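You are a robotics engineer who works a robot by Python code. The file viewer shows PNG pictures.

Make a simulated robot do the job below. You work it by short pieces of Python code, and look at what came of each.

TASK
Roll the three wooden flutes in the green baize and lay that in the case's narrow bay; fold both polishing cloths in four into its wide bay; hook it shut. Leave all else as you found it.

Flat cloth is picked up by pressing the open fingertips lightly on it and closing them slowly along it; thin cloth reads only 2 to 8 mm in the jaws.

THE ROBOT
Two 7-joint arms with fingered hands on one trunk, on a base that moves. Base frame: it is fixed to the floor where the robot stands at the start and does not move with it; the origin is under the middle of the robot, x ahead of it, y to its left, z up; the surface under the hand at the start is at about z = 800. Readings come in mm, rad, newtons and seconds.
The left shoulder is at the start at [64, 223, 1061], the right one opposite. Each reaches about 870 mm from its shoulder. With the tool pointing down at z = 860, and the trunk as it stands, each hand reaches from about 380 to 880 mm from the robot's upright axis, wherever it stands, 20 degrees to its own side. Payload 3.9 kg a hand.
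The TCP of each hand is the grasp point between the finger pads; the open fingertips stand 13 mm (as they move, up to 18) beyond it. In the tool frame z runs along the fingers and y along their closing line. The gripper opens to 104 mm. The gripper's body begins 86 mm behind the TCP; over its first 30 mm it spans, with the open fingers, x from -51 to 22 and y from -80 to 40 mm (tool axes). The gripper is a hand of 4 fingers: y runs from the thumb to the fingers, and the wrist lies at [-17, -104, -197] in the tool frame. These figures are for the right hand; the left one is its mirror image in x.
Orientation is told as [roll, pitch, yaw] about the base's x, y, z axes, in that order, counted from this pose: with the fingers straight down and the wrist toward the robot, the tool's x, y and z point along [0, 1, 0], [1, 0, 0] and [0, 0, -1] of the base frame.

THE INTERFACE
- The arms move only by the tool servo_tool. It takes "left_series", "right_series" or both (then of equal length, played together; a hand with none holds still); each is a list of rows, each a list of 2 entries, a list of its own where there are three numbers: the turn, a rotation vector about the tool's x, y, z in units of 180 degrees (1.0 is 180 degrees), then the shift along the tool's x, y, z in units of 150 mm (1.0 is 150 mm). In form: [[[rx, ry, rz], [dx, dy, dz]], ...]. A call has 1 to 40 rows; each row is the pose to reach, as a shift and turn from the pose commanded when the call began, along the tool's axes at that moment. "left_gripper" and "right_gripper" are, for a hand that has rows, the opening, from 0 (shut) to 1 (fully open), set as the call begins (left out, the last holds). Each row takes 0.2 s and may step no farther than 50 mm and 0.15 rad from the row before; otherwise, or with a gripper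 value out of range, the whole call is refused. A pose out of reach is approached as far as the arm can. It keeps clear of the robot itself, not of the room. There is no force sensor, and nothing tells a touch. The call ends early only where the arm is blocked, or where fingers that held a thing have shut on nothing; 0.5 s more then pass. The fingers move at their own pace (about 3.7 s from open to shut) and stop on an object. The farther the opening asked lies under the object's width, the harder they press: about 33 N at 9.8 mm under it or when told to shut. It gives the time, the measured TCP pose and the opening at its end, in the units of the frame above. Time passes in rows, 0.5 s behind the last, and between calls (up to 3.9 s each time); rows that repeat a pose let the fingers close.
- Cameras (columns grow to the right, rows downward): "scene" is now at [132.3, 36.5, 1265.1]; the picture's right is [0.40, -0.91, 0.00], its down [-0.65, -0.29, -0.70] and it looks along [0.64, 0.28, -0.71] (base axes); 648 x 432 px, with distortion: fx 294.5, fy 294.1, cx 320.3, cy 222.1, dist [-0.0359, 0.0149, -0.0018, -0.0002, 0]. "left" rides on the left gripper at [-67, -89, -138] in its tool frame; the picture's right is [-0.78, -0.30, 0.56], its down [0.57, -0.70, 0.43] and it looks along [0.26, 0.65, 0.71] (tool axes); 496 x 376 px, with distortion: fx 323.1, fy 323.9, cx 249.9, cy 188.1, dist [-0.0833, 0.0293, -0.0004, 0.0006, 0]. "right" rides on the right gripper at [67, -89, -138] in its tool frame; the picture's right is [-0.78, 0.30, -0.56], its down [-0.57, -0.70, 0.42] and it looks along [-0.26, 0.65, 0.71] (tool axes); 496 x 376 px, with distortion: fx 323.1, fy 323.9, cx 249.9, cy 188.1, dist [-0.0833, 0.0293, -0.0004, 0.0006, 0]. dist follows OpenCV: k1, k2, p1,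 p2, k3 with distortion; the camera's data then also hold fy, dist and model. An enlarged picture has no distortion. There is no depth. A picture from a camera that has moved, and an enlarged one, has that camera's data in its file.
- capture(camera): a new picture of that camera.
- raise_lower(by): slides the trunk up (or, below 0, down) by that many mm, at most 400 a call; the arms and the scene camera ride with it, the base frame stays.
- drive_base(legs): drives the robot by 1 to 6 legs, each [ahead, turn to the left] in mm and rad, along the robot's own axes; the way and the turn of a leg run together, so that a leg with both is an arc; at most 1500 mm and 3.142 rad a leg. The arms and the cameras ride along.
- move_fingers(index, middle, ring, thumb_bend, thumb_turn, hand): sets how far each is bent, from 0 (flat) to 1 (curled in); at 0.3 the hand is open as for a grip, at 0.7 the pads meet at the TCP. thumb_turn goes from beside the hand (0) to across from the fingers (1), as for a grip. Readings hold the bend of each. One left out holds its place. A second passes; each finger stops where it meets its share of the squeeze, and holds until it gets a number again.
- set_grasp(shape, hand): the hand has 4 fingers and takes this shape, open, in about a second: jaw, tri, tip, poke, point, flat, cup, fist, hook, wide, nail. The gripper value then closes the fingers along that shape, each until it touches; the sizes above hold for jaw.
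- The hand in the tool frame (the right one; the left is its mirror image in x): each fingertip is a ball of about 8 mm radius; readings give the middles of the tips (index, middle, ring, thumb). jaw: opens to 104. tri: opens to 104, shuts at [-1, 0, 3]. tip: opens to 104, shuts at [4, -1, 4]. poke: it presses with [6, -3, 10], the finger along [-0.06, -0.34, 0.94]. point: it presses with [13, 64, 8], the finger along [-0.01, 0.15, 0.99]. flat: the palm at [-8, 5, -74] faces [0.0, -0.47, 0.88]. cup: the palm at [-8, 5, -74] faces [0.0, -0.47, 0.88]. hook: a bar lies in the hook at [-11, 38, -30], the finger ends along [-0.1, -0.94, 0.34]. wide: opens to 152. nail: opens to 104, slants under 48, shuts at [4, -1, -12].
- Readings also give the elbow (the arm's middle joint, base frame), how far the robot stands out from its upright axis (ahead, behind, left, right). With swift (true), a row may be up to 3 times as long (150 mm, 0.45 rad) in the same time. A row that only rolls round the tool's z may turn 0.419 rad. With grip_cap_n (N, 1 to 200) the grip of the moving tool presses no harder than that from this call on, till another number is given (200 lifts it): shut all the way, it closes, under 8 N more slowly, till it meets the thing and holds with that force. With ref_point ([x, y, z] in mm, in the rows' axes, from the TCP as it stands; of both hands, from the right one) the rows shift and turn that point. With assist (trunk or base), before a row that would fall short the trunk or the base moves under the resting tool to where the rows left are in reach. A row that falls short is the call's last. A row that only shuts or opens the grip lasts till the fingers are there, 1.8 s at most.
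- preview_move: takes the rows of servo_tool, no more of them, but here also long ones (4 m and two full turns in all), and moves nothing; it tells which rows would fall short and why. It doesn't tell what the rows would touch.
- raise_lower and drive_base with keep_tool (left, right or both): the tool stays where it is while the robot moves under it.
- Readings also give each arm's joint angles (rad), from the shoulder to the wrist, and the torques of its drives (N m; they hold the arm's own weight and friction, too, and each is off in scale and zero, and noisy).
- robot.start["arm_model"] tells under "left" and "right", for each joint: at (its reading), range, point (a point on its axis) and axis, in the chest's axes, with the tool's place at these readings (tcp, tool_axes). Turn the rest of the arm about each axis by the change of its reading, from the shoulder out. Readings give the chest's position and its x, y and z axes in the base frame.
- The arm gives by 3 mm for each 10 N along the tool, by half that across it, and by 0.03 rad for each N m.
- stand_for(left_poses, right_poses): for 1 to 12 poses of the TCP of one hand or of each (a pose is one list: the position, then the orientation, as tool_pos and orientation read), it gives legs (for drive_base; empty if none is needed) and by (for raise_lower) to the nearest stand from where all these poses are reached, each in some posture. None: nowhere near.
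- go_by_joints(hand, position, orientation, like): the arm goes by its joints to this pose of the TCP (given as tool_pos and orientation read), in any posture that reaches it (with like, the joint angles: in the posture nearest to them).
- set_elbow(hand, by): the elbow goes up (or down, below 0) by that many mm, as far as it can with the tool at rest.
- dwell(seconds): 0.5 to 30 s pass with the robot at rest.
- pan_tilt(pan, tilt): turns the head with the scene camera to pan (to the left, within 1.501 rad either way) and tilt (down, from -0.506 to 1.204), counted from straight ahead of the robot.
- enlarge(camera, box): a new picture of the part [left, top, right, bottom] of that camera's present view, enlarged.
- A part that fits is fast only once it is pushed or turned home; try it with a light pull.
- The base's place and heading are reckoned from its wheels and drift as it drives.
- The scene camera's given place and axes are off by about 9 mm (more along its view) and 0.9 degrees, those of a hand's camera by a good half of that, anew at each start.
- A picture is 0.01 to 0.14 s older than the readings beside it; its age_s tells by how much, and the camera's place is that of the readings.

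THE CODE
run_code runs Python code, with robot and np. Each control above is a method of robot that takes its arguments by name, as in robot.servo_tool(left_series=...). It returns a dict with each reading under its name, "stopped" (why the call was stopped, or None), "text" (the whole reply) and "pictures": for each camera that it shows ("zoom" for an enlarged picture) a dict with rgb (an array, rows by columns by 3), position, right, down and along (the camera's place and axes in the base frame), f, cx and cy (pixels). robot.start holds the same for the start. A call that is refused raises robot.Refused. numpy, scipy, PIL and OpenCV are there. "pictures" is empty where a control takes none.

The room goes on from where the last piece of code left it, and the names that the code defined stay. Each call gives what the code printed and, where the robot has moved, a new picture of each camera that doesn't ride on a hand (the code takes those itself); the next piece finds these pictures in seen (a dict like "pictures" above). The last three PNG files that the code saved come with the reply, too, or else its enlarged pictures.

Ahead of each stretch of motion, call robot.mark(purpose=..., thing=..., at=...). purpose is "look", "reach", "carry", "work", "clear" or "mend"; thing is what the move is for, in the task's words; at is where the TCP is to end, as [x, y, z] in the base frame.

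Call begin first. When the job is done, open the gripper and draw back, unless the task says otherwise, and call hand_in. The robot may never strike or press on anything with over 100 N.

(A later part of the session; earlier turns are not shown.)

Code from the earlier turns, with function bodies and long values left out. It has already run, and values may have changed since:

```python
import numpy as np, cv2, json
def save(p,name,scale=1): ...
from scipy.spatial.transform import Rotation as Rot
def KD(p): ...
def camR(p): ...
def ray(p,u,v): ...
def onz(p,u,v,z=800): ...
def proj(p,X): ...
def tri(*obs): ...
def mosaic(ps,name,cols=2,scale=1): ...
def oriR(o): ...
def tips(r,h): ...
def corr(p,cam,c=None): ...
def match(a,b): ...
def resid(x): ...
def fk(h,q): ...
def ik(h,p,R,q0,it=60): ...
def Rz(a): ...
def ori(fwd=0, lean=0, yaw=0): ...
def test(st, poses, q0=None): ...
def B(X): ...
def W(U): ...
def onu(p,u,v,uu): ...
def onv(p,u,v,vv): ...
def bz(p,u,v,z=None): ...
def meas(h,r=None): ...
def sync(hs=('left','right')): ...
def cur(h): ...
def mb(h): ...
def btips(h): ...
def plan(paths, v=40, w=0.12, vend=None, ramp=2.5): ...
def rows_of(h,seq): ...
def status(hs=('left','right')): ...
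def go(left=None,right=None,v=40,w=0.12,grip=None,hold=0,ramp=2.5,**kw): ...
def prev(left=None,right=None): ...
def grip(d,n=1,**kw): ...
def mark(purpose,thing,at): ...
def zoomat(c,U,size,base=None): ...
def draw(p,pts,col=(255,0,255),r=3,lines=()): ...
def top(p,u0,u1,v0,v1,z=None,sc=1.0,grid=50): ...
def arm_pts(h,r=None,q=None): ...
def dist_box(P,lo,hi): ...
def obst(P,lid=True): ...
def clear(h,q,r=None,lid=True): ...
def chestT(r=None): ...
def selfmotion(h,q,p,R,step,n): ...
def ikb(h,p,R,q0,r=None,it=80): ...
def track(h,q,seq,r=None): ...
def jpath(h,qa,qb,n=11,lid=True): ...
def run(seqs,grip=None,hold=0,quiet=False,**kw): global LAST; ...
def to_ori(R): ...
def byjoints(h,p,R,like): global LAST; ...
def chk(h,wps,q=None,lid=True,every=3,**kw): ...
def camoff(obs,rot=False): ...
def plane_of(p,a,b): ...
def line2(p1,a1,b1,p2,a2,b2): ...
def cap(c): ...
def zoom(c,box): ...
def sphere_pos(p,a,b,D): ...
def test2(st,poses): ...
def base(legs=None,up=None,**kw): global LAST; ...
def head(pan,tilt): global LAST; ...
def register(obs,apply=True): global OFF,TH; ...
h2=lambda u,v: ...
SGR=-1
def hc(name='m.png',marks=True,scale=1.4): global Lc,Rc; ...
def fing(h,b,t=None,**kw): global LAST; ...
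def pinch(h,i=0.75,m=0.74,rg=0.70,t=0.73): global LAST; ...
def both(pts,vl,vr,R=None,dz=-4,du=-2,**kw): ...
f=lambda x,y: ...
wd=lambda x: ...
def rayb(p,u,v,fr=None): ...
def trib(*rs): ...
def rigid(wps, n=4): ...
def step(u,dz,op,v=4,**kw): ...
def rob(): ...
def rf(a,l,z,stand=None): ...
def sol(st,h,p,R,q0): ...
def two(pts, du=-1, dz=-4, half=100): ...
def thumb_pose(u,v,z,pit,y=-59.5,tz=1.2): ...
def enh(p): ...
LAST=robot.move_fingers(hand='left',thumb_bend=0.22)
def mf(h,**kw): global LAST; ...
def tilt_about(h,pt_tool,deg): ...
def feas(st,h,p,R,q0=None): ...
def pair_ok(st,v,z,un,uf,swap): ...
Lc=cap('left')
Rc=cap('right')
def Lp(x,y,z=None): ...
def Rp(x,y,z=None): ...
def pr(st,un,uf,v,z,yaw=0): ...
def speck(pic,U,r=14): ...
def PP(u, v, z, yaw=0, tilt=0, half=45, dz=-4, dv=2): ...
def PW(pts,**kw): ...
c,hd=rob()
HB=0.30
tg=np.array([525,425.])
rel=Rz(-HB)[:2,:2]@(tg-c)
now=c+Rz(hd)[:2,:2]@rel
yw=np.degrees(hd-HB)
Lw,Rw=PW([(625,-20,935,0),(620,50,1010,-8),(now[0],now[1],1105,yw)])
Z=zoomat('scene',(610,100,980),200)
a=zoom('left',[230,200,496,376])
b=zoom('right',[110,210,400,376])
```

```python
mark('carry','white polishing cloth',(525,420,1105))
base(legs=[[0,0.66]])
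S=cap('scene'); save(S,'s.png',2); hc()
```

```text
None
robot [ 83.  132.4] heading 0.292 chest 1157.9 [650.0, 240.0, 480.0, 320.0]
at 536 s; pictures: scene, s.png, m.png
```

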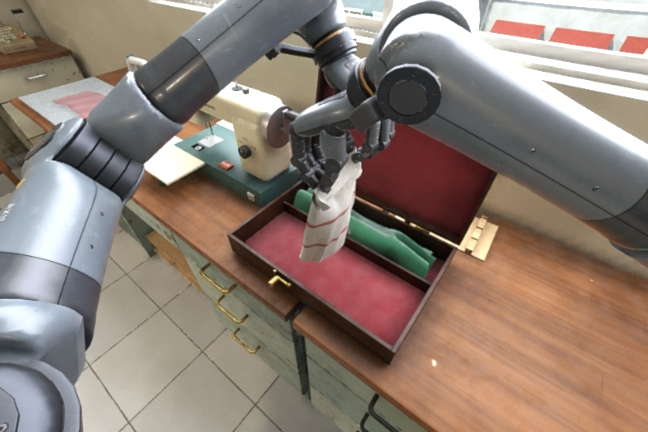

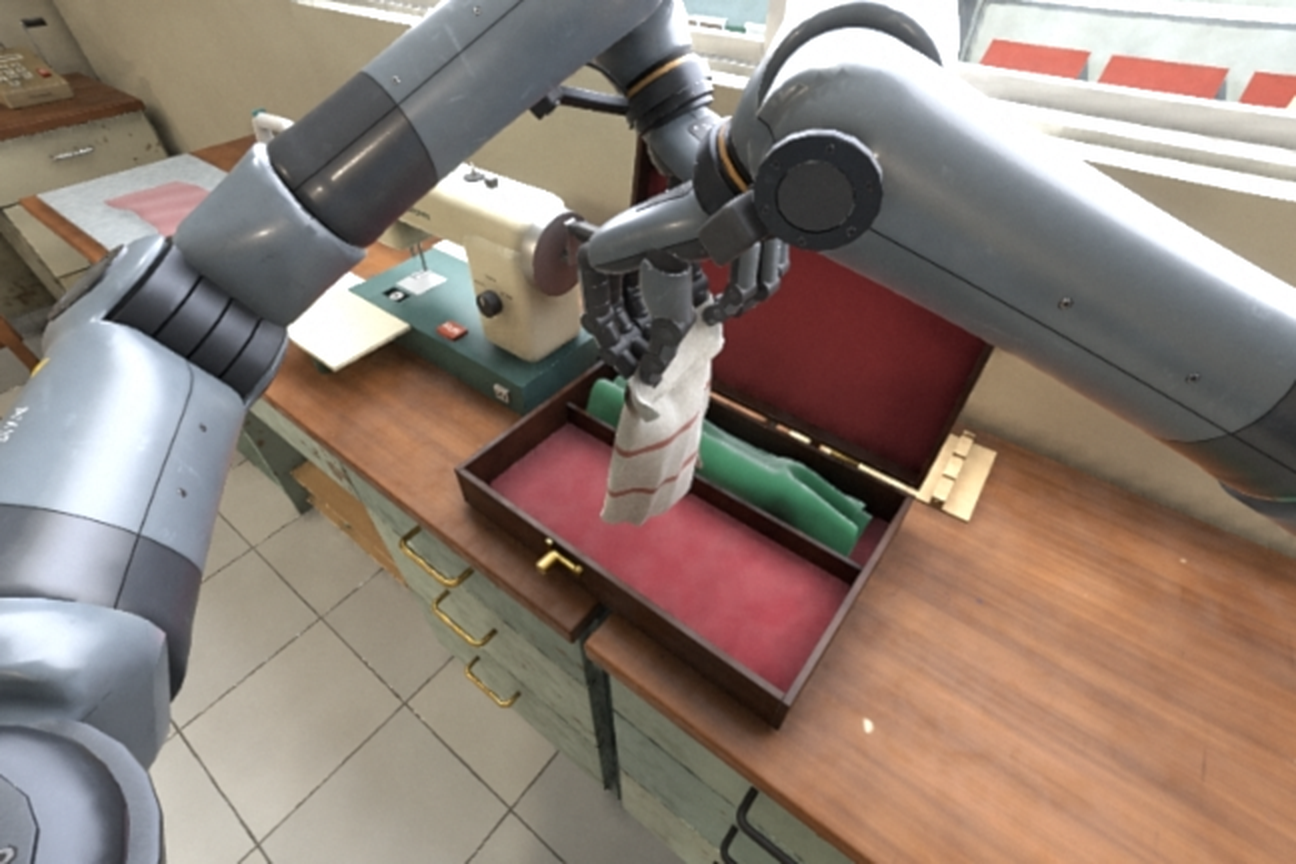

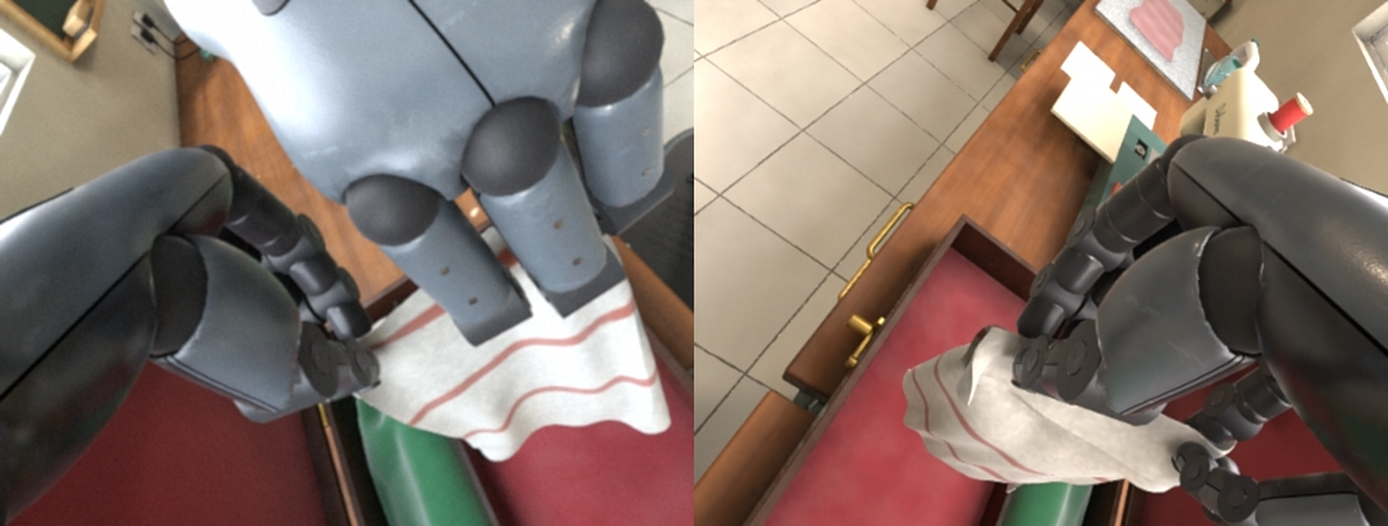

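```python
obs=[]
for U in [(880.4,-36.5),(489.3,179.7)]:
    z=zoomat('scene',(U[0],U[1],797),45); x,y,s=speck(z,U,130); print(U,x,y,s,bz(z,x,y)); obs.append((z,x,y,U))
za=zoomat('scene',(437,678,854),50); zb=zoomat('scene',(437,244.5,854),50); mosaic([za,zb],'a.png'); print(za['rgb'].shape)
print('FL by right cam',Rp(963,214,857), 'S',bz(S,455/2,469/2,854),bz(S,786/2,702/2,854))
```

```text
(880.4, -36.5) 445.77445597954056 305.0301309196164 109.2480379979587 [874.2 -54.4 797. ]
(489.3, 179.7) 401.3813724407397 272.29529289355577 94.40417946164061 [488.9 168.3 797. ]
(436, 648, 3)
FL by right cam [447.9 665.8 857. ] S [450.5 671.5 854. ] [438.4 237.8 854. ]
at 536 s; pictures: a.png
```

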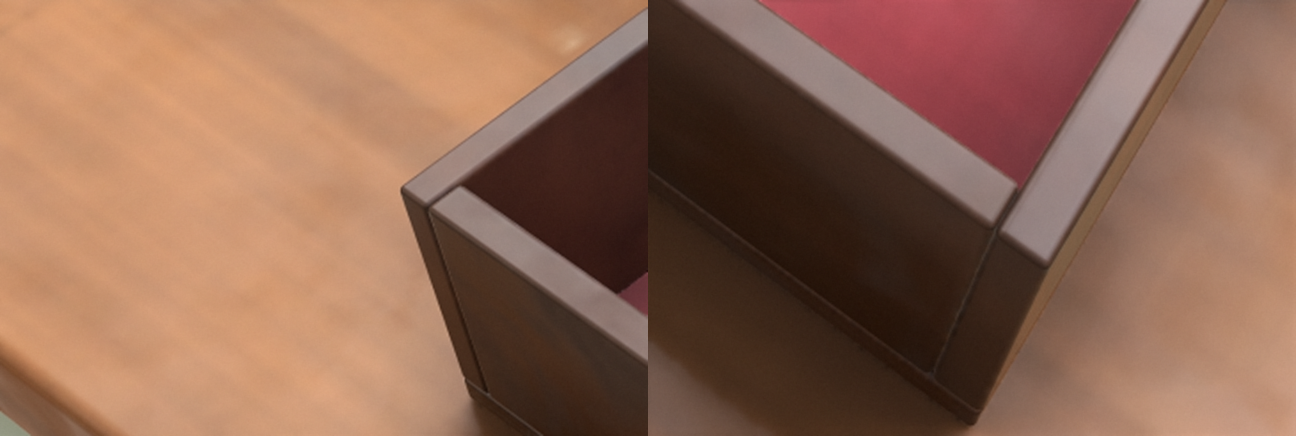

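```python
obs2=obs+[(za,402,189,(437,678,854)),(zb,1046-648,267,(437,244.5,854))]
register(obs2); print(rob(),cur('left')[0],cur('right')[0]); print('FL by right cam',Rp(963,214,857),Rp(963,214,854))
print(np.degrees(Rot.from_matrix(cur('left')[1]@ori(0,0,-90).T).as_rotvec()))
Lw,Rw=PW([(522,395,1040),(522,405,1008),(522,455,995)])
Lw2,Rw2=PW([(522,395,1040),(522,405,1008),(522,455,995),(522,520,940),(522,575,900),(522,530,880),(522,500,825)])
chk('left',Lw2,every=2);chk('right',Rw2,every=2); prev(left=Lw2,right=Rw2)
```

```text
dTH -0.0251 OFF [-11.7   2.3   0. ] scale 1.0032 res [[-0.4, 1.1], [0.9, -1.7], [-0.2, 3.6], [-0.3, -3.0]]
(array([ 84.7, 131.7]), np.float64(0.3168010117928424)) [ 563.8  433.9 1105.8] [ 474.4  434.7 1101. ]
FL by right cam [436.1 674.  857. ] [436.3 676.7 854. ]
[-0.1  0.2  0.7]
0 [ 564.6  422.2 1096.1] [1.22, 0.97, -0.63, 1.6, 2.06, -1.68, -0.88] mg 0.33 el [ 263.8  610.  1163.6] {'case': 310, 'bench': 340, 'wall': 331, 'lid': 181}
2 [ 567.   395.2 1035.7] [1.13, 0.94, -0.69, 1.69, 1.99, -1.57, -0.89] mg 0.44 el [ 262.6  608.3 1136.5] {'case': 284, 'bench': 314, 'wall': 328, 'lid': 159}
4 [567.  449.7 996.8] [1.05, 0.98, -0.69, 1.61, 1.98, -1.58, -1.05] mg 0.42 el [ 244.2  618.1 1124.6] {'case': 250, 'bench': 307, 'wall': 329, 'lid': 153}
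6 [567.  508.7 949.9] [0.99, 1.0, -0.7, 1.48, 1.95, -1.6, -1.24] mg 0.40 el [ 233.1  621.8 1112.1] {'case': 204, 'bench': 261, 'wall': 330, 'lid': 145}
8 [567.  571.2 906.7] [0.97, 0.97, -0.72, 1.27, 1.92, -1.64, -1.44] mg 0.36 el [ 236.   618.  1103.2] {'case': 160, 'bench': 217, 'wall': 331, 'lid': 138}
10 [567.  517.9 866.7] [0.9, 0.93, -0.76, 1.4, 1.87, -1.52, -1.36] mg 0.49 el [ 231.8  613.7 1081.4] {'case': 120, 'bench': 177, 'wall': 330, 'lid': 131}
12 [567. 500. 825.] [0.86, 0.88, -0.8, 1.39, 1.83, -1.45, -1.38] mg 0.56 el [ 233.7  605.7 1063.5] {'case': 79, 'bench': 136, 'wall': 330, 'lid': 124}
0 [ 475.1  423.1 1091.2] [1.37, 0.53, -0.87, 1.92, 1.36, -1.34, 0.35] mg 0.59 el [ 524.4   -4.4 1150. ] {'case': 323, 'bench': 308, 'wall': 391, 'lid': 261}
2 [ 477.   397.4 1030.5] [1.23, 0.6, -0.94, 2.05, 1.25, -1.27, 0.36] mg 0.46 el [ 522.1  -40.1 1114.7] {'case': 284, 'bench': 273, 'wall': 393, 'lid': 247}
4 [477.  452.6 992.5] [1.26, 0.44, -1.05, 1.86, 1.16, -1.19, 0.34] mg 0.65 el [ 515.     6.7 1104.3] {'case': 246, 'bench': 262, 'wall': 400, 'lid': 241}
6 [477.  511.2 945.4] [1.28, 0.26, -1.14, 1.61, 1.1, -1.08, 0.3] mg 0.66 el [ 497.3   57.8 1093.4] {'case': 199, 'bench': 251, 'wall': 416, 'lid': 233}
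8 [477.  573.5 902.4] [1.33, 0.03, -1.19, 1.25, 1.11, -0.97, 0.21] mg 0.43 el [ 463.3  118.1 1090.5] {'case': 156, 'bench': 213, 'wall': 416, 'lid': 226}
10 [477.  519.8 862.6] [1.19, 0.2, -1.25, 1.49, 1.01, -0.94, 0.27] mg 0.60 el [ 482.5   63.5 1060.3] {'case': 116, 'bench': 173, 'wall': 416, 'lid': 219}
12 [477. 502. 821.] [1.11, 0.23, -1.31, 1.51, 0.95, -0.89, 0.27] mg 0.63 el [ 479.6   46.6 1040.3] {'case': 75, 'bench': 132, 'wall': 416, 'lid': 212}
every row is in reach
left fingertips at the last pose, as now bent (base frame): [[350.0, 657.0, 826.0], [367.0, 665.0, 826.0], [386.0, 666.0, 825.0], [351.0, 673.0, 821.0]]
right fingertips at the last pose, as now bent (base frame): [[263.0, 635.0, 821.0], [280.0, 640.0, 823.0], [296.0, 652.0, 821.0], [274.0, 624.0, 818.0]]
at 536 s; pictures: scene
```

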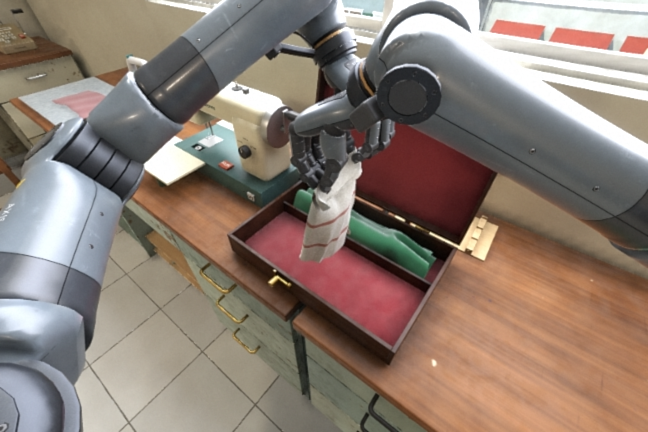

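```python
mark('work','white polishing cloth',(524,470,990))
Lw,Rw=PW([(524,385,1045),(524,395,1010),(524,470,990)])
go(left=Lw,right=Rw,v=[22,14,16],w=0.08)
Z=zoomat('scene',(530,450,860),170); save(Z,'z.png',1.6); hc()
```

```text
stopped: None {} t 539.2 chest 1157.3
l tcp [568.6 470.  989.3] dev [-0.4 -0.  -0.7] rot dev 0.004 w 1.7 elbow [ 242.6  618.1 1122. ] q [1.04, 0.98, -0.68, 1.56, 1.97, -1.61, -1.1]
r tcp [479.5 471.6 985.7] dev [ 0.5 -0.4 -0.3] rot dev 0.006 w 1.3 elbow [ 510.2   24.1 1101.9] q [1.27, 0.38, -1.06, 1.78, 1.15, -1.18, 0.32]
at 540 s; pictures: scene, z.png, m.png
```

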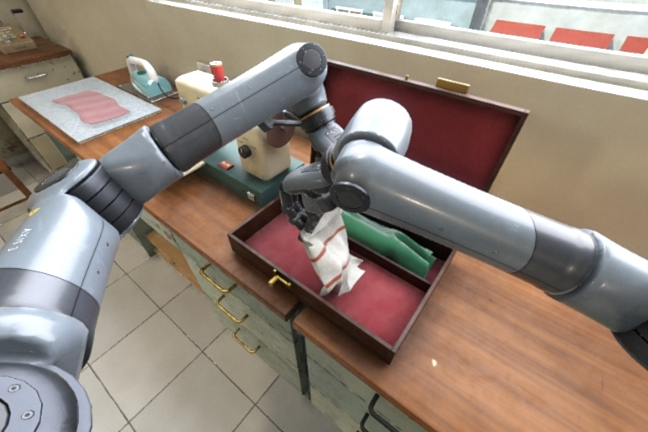

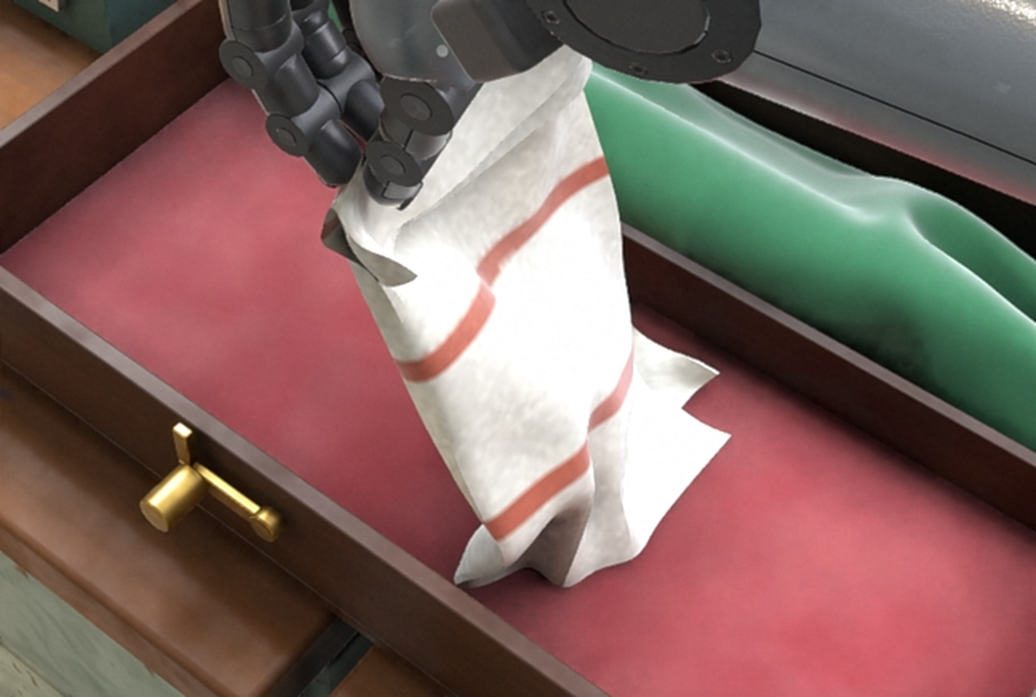

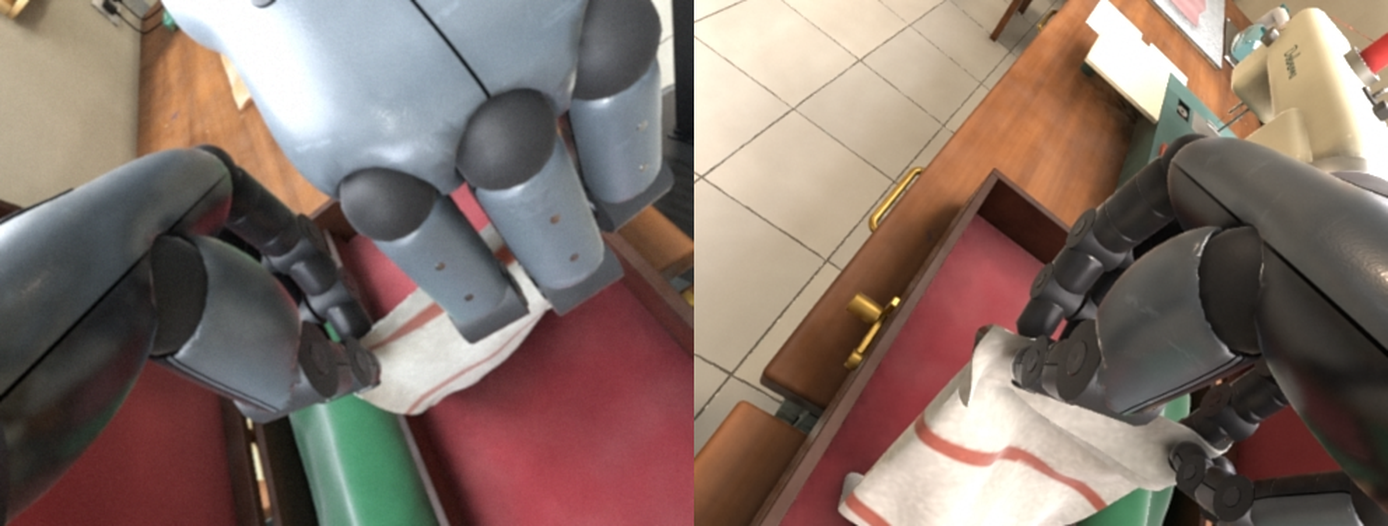

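```python
def Zp(x,y,z=805,s=1.6): return bz(Z,x/s,y/s,z).round(1)
print([Zp(*p) for p in ((718,372),(730,436),(635,558),(567,587),(455,583))])
Lw,Rw=PW([(524,510,994),(524,548,986)])
go(left=Lw,right=Rw,v=14,w=0.08)
Z=zoomat('scene',(530,480,860),170); save(Z,'z.png',1.6); hc()
```

```text
[array([602.5, 405.9, 805. ]), array([579.9, 386.3, 805. ]), array([514.7, 385.1, 805. ]), array([490.4, 397.4, 805. ]), array([467.4, 429.3, 805. ])]
stopped: None {} t 541.7 chest 1158.5
l tcp [568.4 548.1 985.6] dev [-0.6  0.1 -0.4] rot dev 0.003 w 1.7 elbow [ 238.5  621.7 1130.1] q [1.05, 1.01, -0.67, 1.36, 1.98, -1.72, -1.29]
r tcp [480.  549.9 982.2] dev [ 1.  -0.1  0.2] rot dev 0.005 w 1.1 elbow [ 484.4   98.1 1117.9] q [1.39, 0.14, -1.08, 1.42, 1.17, -1.12, 0.24]
at 542 s; pictures: scene, z.png, m.png
```

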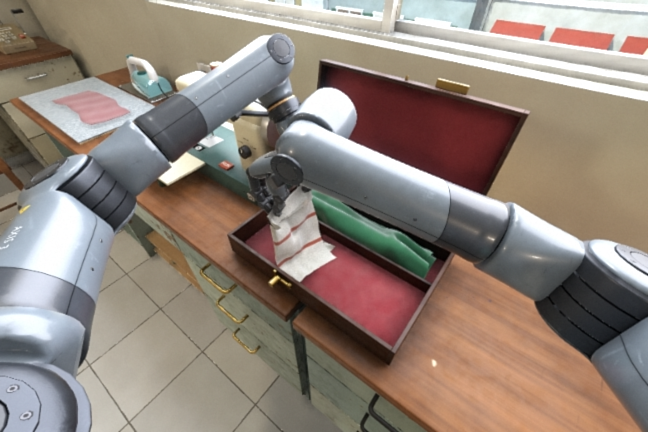

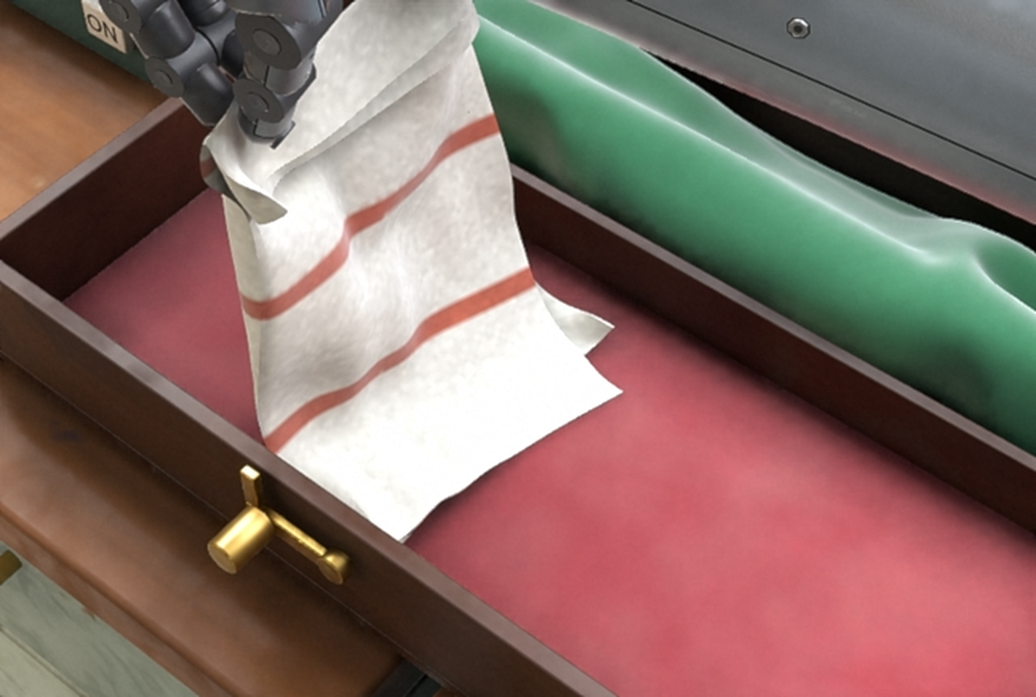

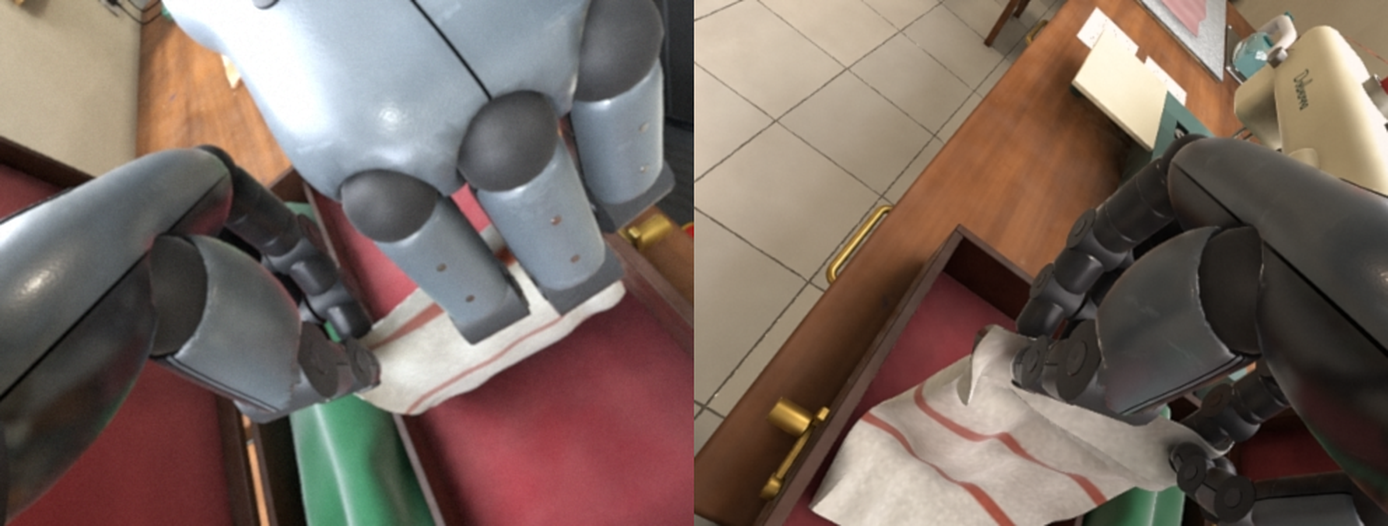

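```python
print([Zp(*p,807) for p in ((612,327),(621,392),(500,465),(403,540))])
print('near corner',trib(rayb(Z,403/1.6,540/1.6),rayb(Rc,(812-694)/1.4,510/1.4)))
print('stripe near',trib(rayb(Z,268/1.6,446/1.6),rayb(Rc,(863-694)/1.4,416/1.4)))
print('stripe2 near',trib(rayb(Z,245/1.6,308/1.6),rayb(Rc,(918-694)/1.4,390/1.4)))
print('flap',trib(rayb(Z,285/1.6,212/1.6),rayb(Rc,(968-694)/1.4,405/1.4)))
```

```text
[array([595.2, 483.7, 807. ]), array([570.8, 461.5, 807. ]), array([514.8, 477.2, 807. ]), array([467.2, 484.4, 807. ])]
near corner (array([458.7, 478.9, 821.6]), [2.2, 2.2])
stripe near (array([451.5, 531.4, 841.9]), [0.5, 0.5])
stripe2 near (array([458.3, 537.8, 907. ]), [1.4, 1.4])
flap (array([469.9, 525.6, 952.2]), [0.4, 0.4])
at 542 s; pictures: none, as the robot has not moved
```

```python
def crank(h,q):
    p,pts,axs=arm_pts(h,None,q); sg=1 if h=='left' else SGR
    e=pts[5]+sg*68*axs[5]
    P=np.vstack([np.linspace(pts[3],e,15),np.linspace(pts[5]-sg*5*axs[5],e,5),np.linspace(pts[5],pts[6],3)])
    Cc=np.linspace([690,649,1050],[693,724,1050],6)
    d=np.linalg.norm(P[:,None]-Cc[None],axis=2); m=dist_box(P,(640,724,790),(760,1100,1085)).min()
    return round(d.min()-45-8),round(m-45),pts[5].round(),e.round()
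for pt in [(525,548,986,0,0),(525,585,915,0,0),(525,590,905,0,8),(525,570,875,0,0),(525,536,845,0,-20),(525,536,845,0,-12),(525,540,825,0,0)]:
    l,r=PP(*pt); q,ep,er,mg,_=ikb('left',l[0],l[1],LAST['left_joint angles']); q2,ep2,er2,mg2,_=ikb('right',r[0],r[1],LAST['right_joint angles'])
    print(pt,crank('left',q),'ep',round(ep),round(ep2),'mg %.2f %.2f'%(mg,mg2))
Z2=zoomat('scene',(660,720,1000),160); save(Z2,'z2.png',1.4)
```

```text
(525, 548, 986, 0, 0) (86, 82, array([ 587.,  652., 1183.]), array([ 571.,  600., 1222.])) ep 0 0 mg 0.38 0.61
(525, 585, 915, 0, 0) (52, 20, array([ 587.,  689., 1112.]), array([ 582.,  635., 1152.])) ep 0 0 mg 0.39 0.43
(525, 590, 905, 0, 8) (52, 35, array([ 587.,  666., 1114.]), array([ 579.,  607., 1147.])) ep 0 0 mg 0.47 0.48
(525, 570, 875, 0, 0) (51, 25, array([ 587.,  674., 1072.]), array([ 583.,  620., 1112.])) ep 0 0 mg 0.45 0.45
(525, 536, 845, 0, -20) (45, 12, array([587., 701., 994.]), array([ 593.,  664., 1051.])) ep 0 0 mg 0.29 0.26
(525, 536, 845, 0, -12) (50, 23, array([ 587.,  679., 1016.]), array([ 587.,  634., 1067.])) ep 0 0 mg 0.39 0.41
(525, 540, 825, 0, 0) (54, 47, array([ 587.,  644., 1022.]), array([ 582.,  590., 1062.])) ep 0 0 mg 0.53 0.50
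at 542 s; pictures: z2.png
```

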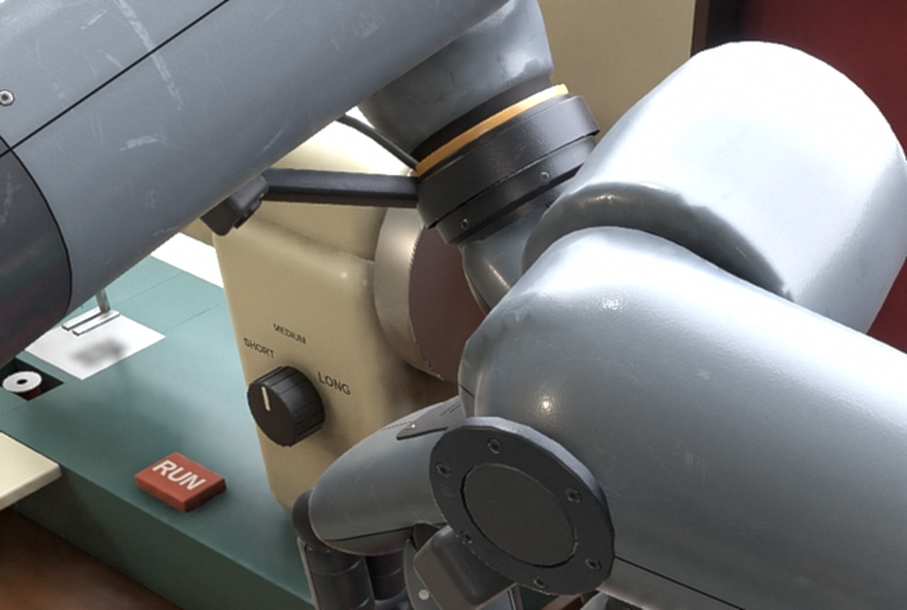

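```python
mark('work','white polishing cloth',(525,535,850))
Lw,Rw=PW([(526,574,948,0,4),(526,589,912,0,8),(526,574,886,0,2),(526,545,866,0,-8),(526,530,852,0,-12)])
go(left=Lw,right=Rw,v=14,w=0.06)
Z=zoomat('scene',(530,530,840),140); save(Z,'z.png',1.6); hc()
```

```text
stopped: None {} t 545.1 chest 1157.9
l tcp [570.3 529.8 852.1] dev [-0.7 -0.2  0.1] rot dev 0.002 w 1.7 elbow [ 245.3  599.2 1066.8] q [0.89, 0.85, -0.69, 1.13, 2.0, -1.61, -1.55]
r tcp [481.4 531.8 847.9] dev [ 0.4 -0.2 -0.1] rot dev 0.004 w 1.1 elbow [ 458.3  120.1 1082. ] q [1.31, 0.01, -1.26, 1.19, 1.17, -1.09, 0.16]
at 545 s; pictures: scene, z.png, m.png
```

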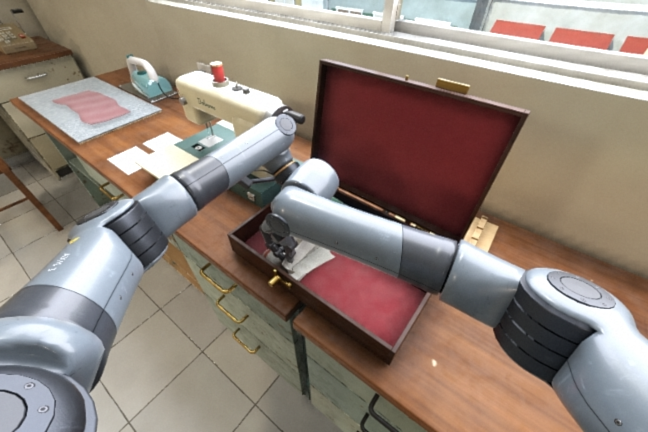

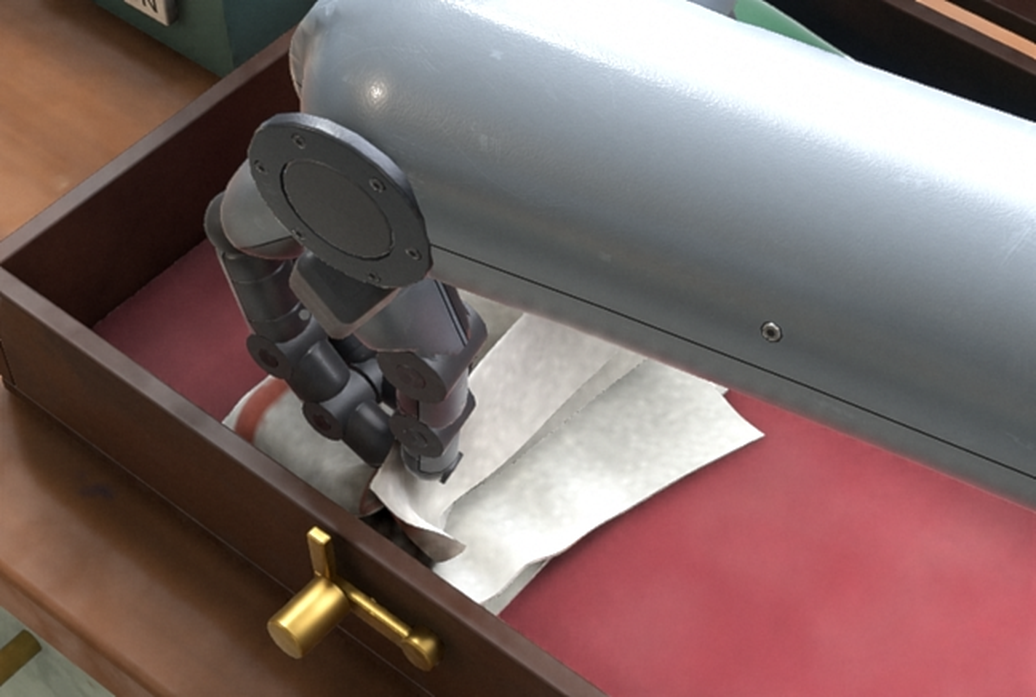

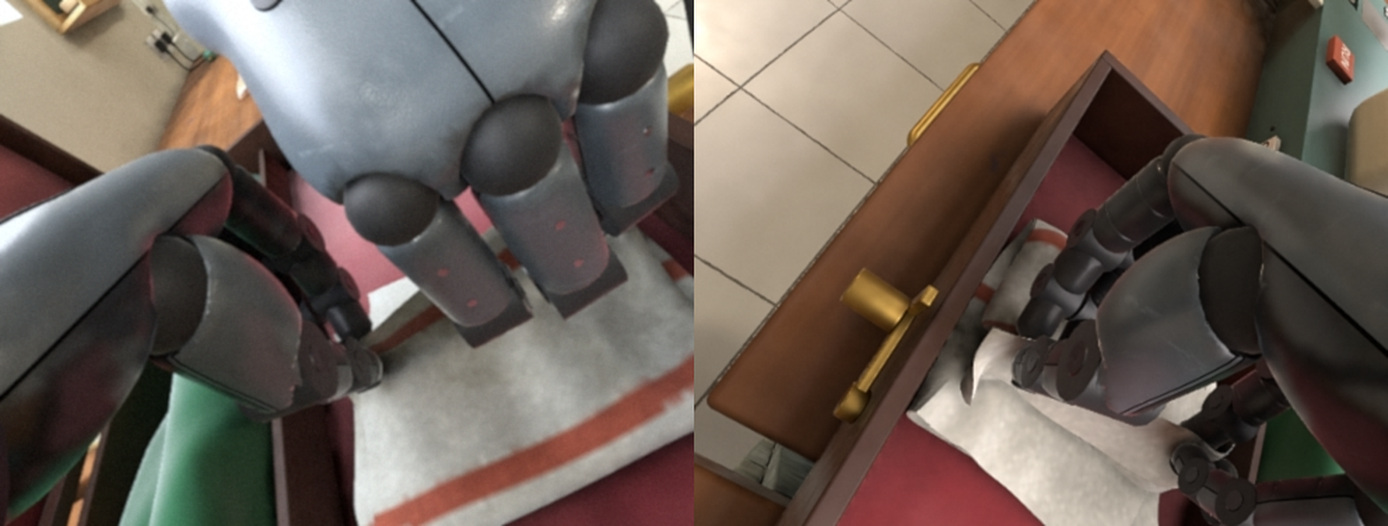

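```python
print('fold L',[Lp(*p,817) for p in ((470,525),(580,478),(690,430))],'stripe',[Lp(*p,825) for p in ((385,520),(690,385))])
print('free hem Z',[Zp(*p,807) for p in ((762,434),(725,390),(560,555),(497,615))],'R',Rp(907,413,815),Rp(1020,505,807))
print('flap corner',trib(rayb(Z,465/1.6,547/1.6),rayb(Rc,(971-694)/1.4,404/1.4)))
print('fold near',trib(rayb(Z,224/1.6,420/1.6),rayb(Rc,(1035-694)/1.4,219/1.4)))
a=zoom('left',[230,170,496,376]); b=zoom('right',[130,140,420,376]); mosaic([a,b],'a.png')
```

```text
fold L [array([557.7, 593.8, 817. ]), array([520.7, 595.9, 817. ]), array([488.5, 597.9, 817. ])] stripe [array([582.8, 583.7, 825. ]), array([481.8, 590.8, 825. ])]
free hem Z [array([570.4, 464.4, 807. ]), array([577.6, 484.6, 807. ]), array([494.6, 485.8, 807. ]), array([466.4, 486.8, 807. ])] R [453.6 488.3 815. ] [518.6 479.2 807. ]
flap corner (array([472.2, 502.9, 821.9]), [0.5, 0.5])
fold near (array([455. , 585.2, 833.9]), [1.3, 1.3])
at 545 s; pictures: a.png
```

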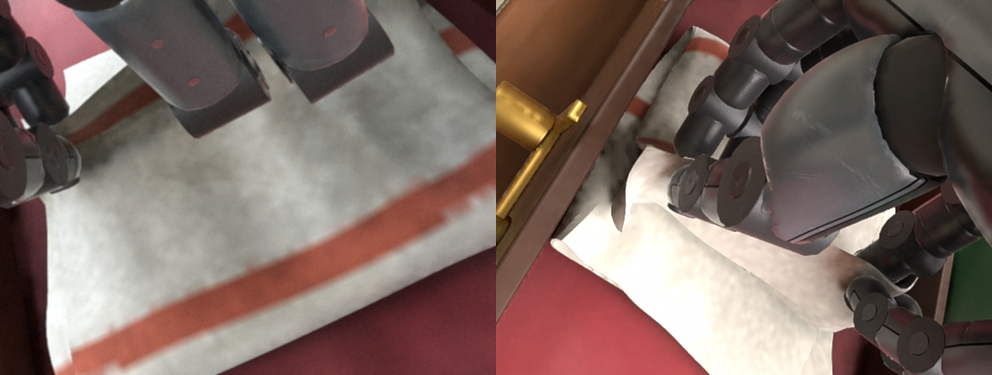

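```python
go(left=[((571,534,840),ori(7,0,-90)),((571,537,830),ori(0,0,-90))],right=[((481,536,836),ori(-6,0,90)),((481,539,826),ori(1,0,90))],v=9,w=0.06)
print(btips('left'));print(btips('right'))
grip({'left':22,'right':22},n=3)
print(btips('left'));print(btips('right'))
Z=zoomat('scene',(530,520,830),120); save(Z,'z.png',1.6); hc()
```

```text
stopped: None {} t 546.6 chest 1157.9
l tcp [570.6 537.1 830.5] dev [-0.4  0.1  0.5] rot dev 0.003 w 1.7 elbow [ 238.7  604.5 1067.9] q [0.88, 0.88, -0.77, 1.28, 1.83, -1.51, -1.47]
r tcp [481.1 538.3 826.7] dev [ 0.1 -0.7  0.7] rot dev 0.003 w 1.3 elbow [ 467.2   80.2 1045.9] q [1.16, 0.11, -1.28, 1.34, 0.99, -0.86, 0.22]
[[563.3 533.6 831.3]
 [582.6 534.6 832.4]
 [600.1 530.1 831.1]
 [569.4 548.3 826.6]]
[[474.3 540.9 826.3]
 [492.  539.7 828.8]
 [511.  546.  827. ]
 [480.9 527.4 823.4]]
stopped: None {} t 548.5 chest 1157.9
l tcp [571.1 537.  830.3] dev [0.1 0.  0.3] rot dev 0.004 w 23.1 elbow [ 238.7  604.5 1067.9] q [0.88, 0.88, -0.77, 1.27, 1.83, -1.51, -1.47]
r tcp [481.3 538.7 826.3] dev [ 0.3 -0.3  0.3] rot dev 0.003 w 22.7 elbow [ 466.5   80.2 1045.9] q [1.16, 0.11, -1.28, 1.34, 0.99, -0.86, 0.22]
[[562.5 518.1 826.3]
 [582.2 518.5 826.7]
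 [601.4 517.7 829.5]
 [570.4 557.2 828.4]]
[[472.7 557.7 823. ]
 [492.2 557.6 822.8]
 [511.8 557.2 826. ]
 [481.8 518.4 822.8]]
at 549 s; pictures: scene, z.png, m.png
```

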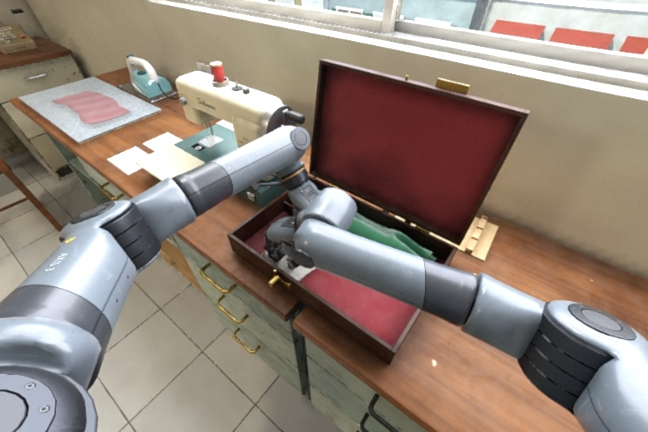

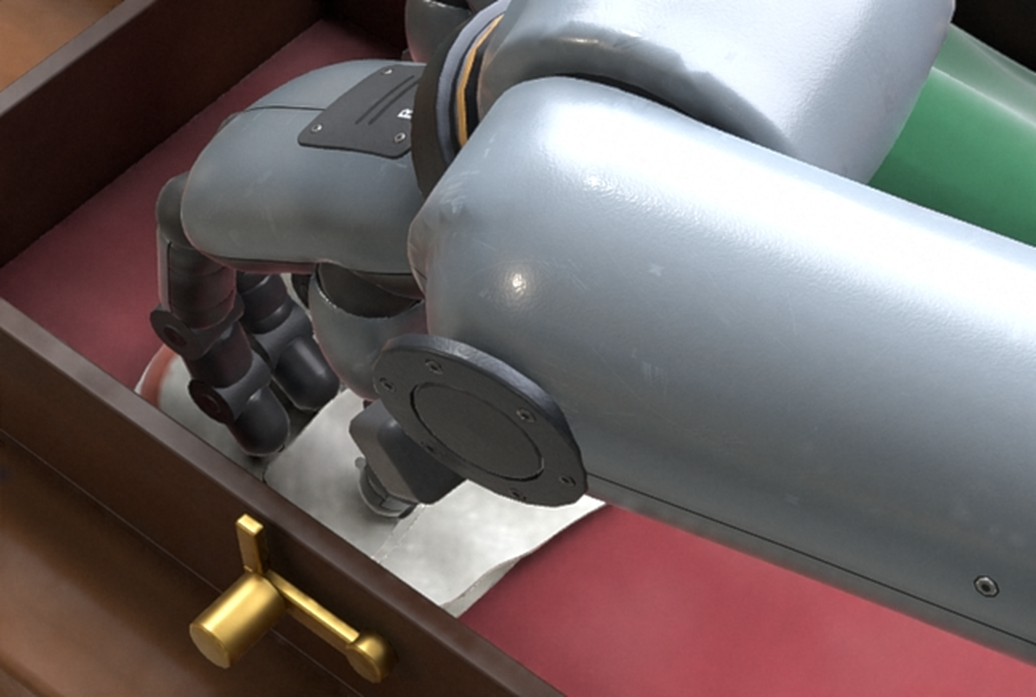

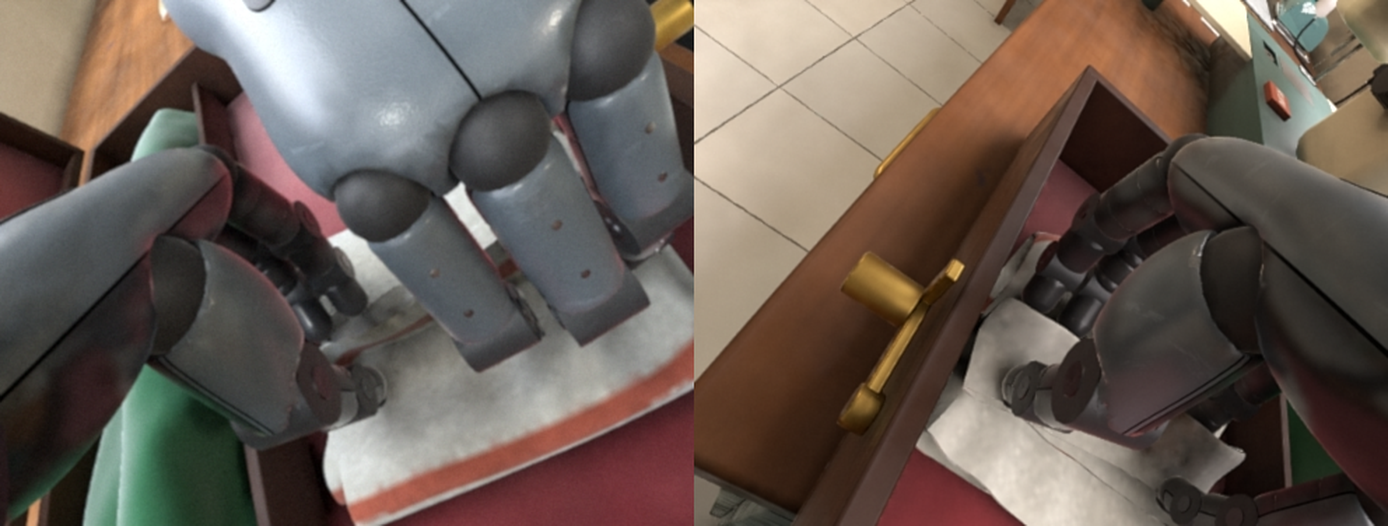

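```python
print('top hem R',[Rp(*p,815) for p in ((1030,420),(1075,450),(1130,465))],'free',[Rp(*p,810) for p in ((918,440),(1000,505))])
go(left=[((571,539,823.5),ori(0,0,-90))],right=[((481,540,819.5),ori(1,0,90))],v=6,w=0.06)
print(btips('left'));print(btips('right'))
hc()
```

```text
top hem R [array([489.7, 513.8, 815. ]), array([512.3, 512.8, 815. ]), array([540.3, 519.5, 815. ])] free [array([455.7, 489.5, 810. ]), array([491.8, 483.7, 810. ])]
stopped: None {} t 549.3 chest 1158.0
l tcp [571.1 537.8 826.4] dev [ 0.1 -1.2  2.9] rot dev 0.006 w 23.2 elbow [ 240.2  603.2 1067. ] q [0.88, 0.87, -0.77, 1.26, 1.83, -1.51, -1.48]
r tcp [481.5 538.5 821.3] dev [ 0.5 -1.5  1.8] rot dev 0.004 w 22.5 elbow [ 464.8   81.7 1043.9] q [1.15, 0.1, -1.29, 1.32, 0.99, -0.85, 0.21]
[[562.6 518.8 822.4]
 [582.  520.3 822.8]
 [601.4 518.4 825.7]
 [571.4 557.1 823.9]]
[[472.9 557.6 818. ]
 [492.4 557.5 817.9]
 [512.  557.  821. ]
 [481.9 518.3 817.8]]
at 549 s; pictures: scene, m.png
```

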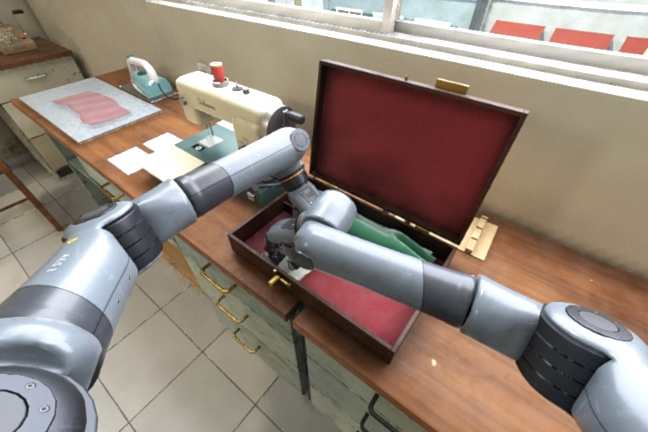

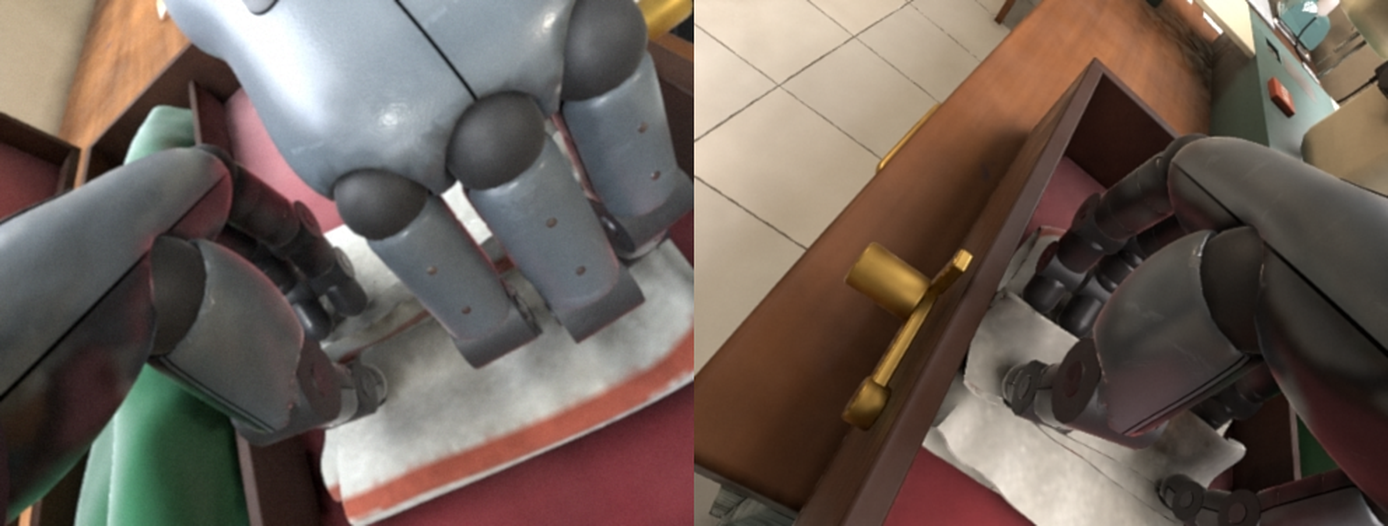

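```python
go(right=[((481,540,818.2),ori(1.3,0,90))],v=5,w=0.06)
mf('right',thumb_bend=0.49); mf('left',index=0.47,middle=0.47,ring=0.47)
print(btips('left'));print(btips('right'))
hc()
```

```text
stopped: None {} t 550.0 chest 1158.0
r tcp [481.1 538.3 820.7] dev [ 0.1 -1.7  2.5] rot dev 0.004 w 22.7 elbow [ 465.    81.9 1042.9] q [1.15, 0.1, -1.29, 1.32, 0.99, -0.85, 0.21]
None 38.6 [[8.6, 19.0, 3.7], [-10.9, 18.9, 3.8], [-30.5, 18.5, 0.6], [-2.9, -33.7, 3.1]] [0.61, 0.61, 0.62, 0.55, 1.0] [-0.2 -1.6  2. ]
None 43.3 [[-10.1, 37.1, 3.5], [10.9, 35.8, 3.0], [33.8, 45.2, -0.6], [-0.1, -19.8, 2.3]] [0.47, 0.48, 0.42, 0.55, 1.0] [-0.5 -0.7  2.3]
[[560.4 501.2 822.2]
 [581.4 502.5 822.9]
 [604.2 493.1 826.6]
 [570.4 558.1 823.5]]
[[472.2 557.5 816.8]
 [491.7 557.4 816.7]
 [511.3 556.9 819.9]
 [483.8 504.8 816.5]]
at 552 s; pictures: scene, m.png
```

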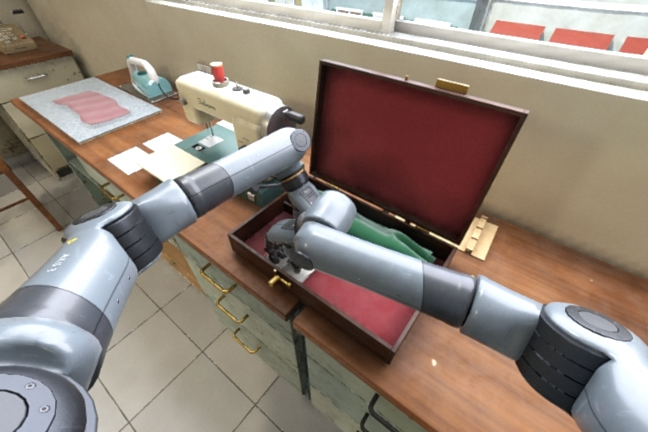

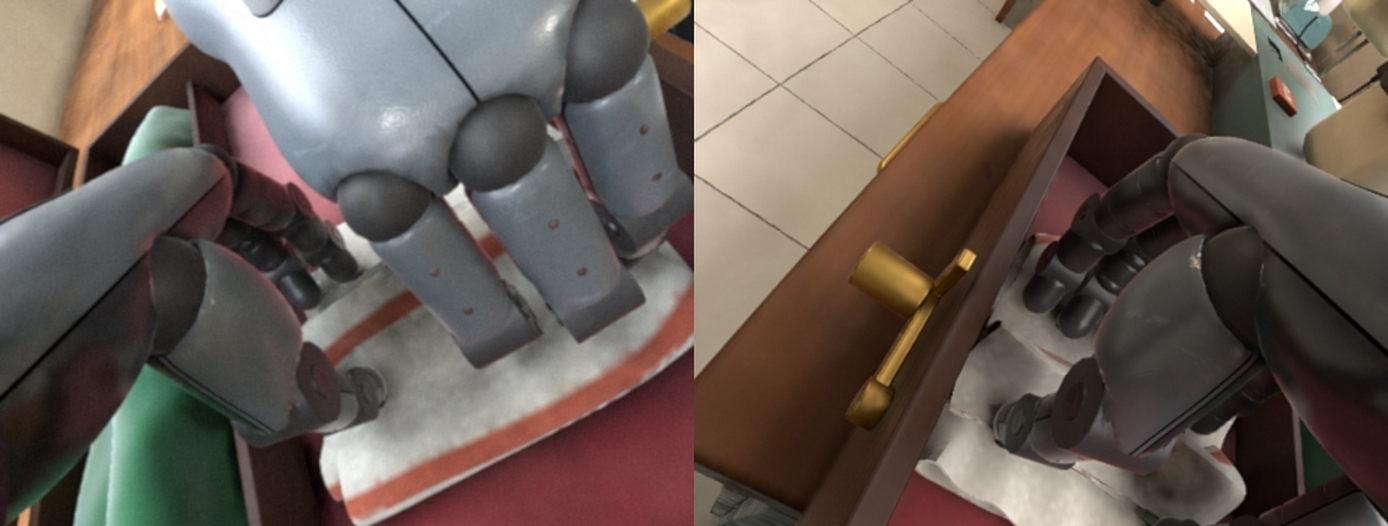

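```python
a=zoom('left',[170,130,400,305]); b=zoom('right',[140,190,400,376]); save(a,'a.png',1.7); save(b,'b.png',1.7)
Z=zoomat('scene',(520,500,820),90); save(Z,'z.png',1.4)
print('free',[Rp(*p,810) for p in ((915,470),(1000,522))],'top',[Rp(*p,815) for p in ((950,410),(1090,462),(1150,478))])
```

```text
free [array([457.1, 479. , 810. ]), array([490.4, 477. , 810. ])] top [array([457.6, 498.9, 815. ]), array([515.7, 508.5, 815. ]), array([546.3, 515.6, 815. ])]
at 552 s; pictures: a.png, b.png, z.png
```

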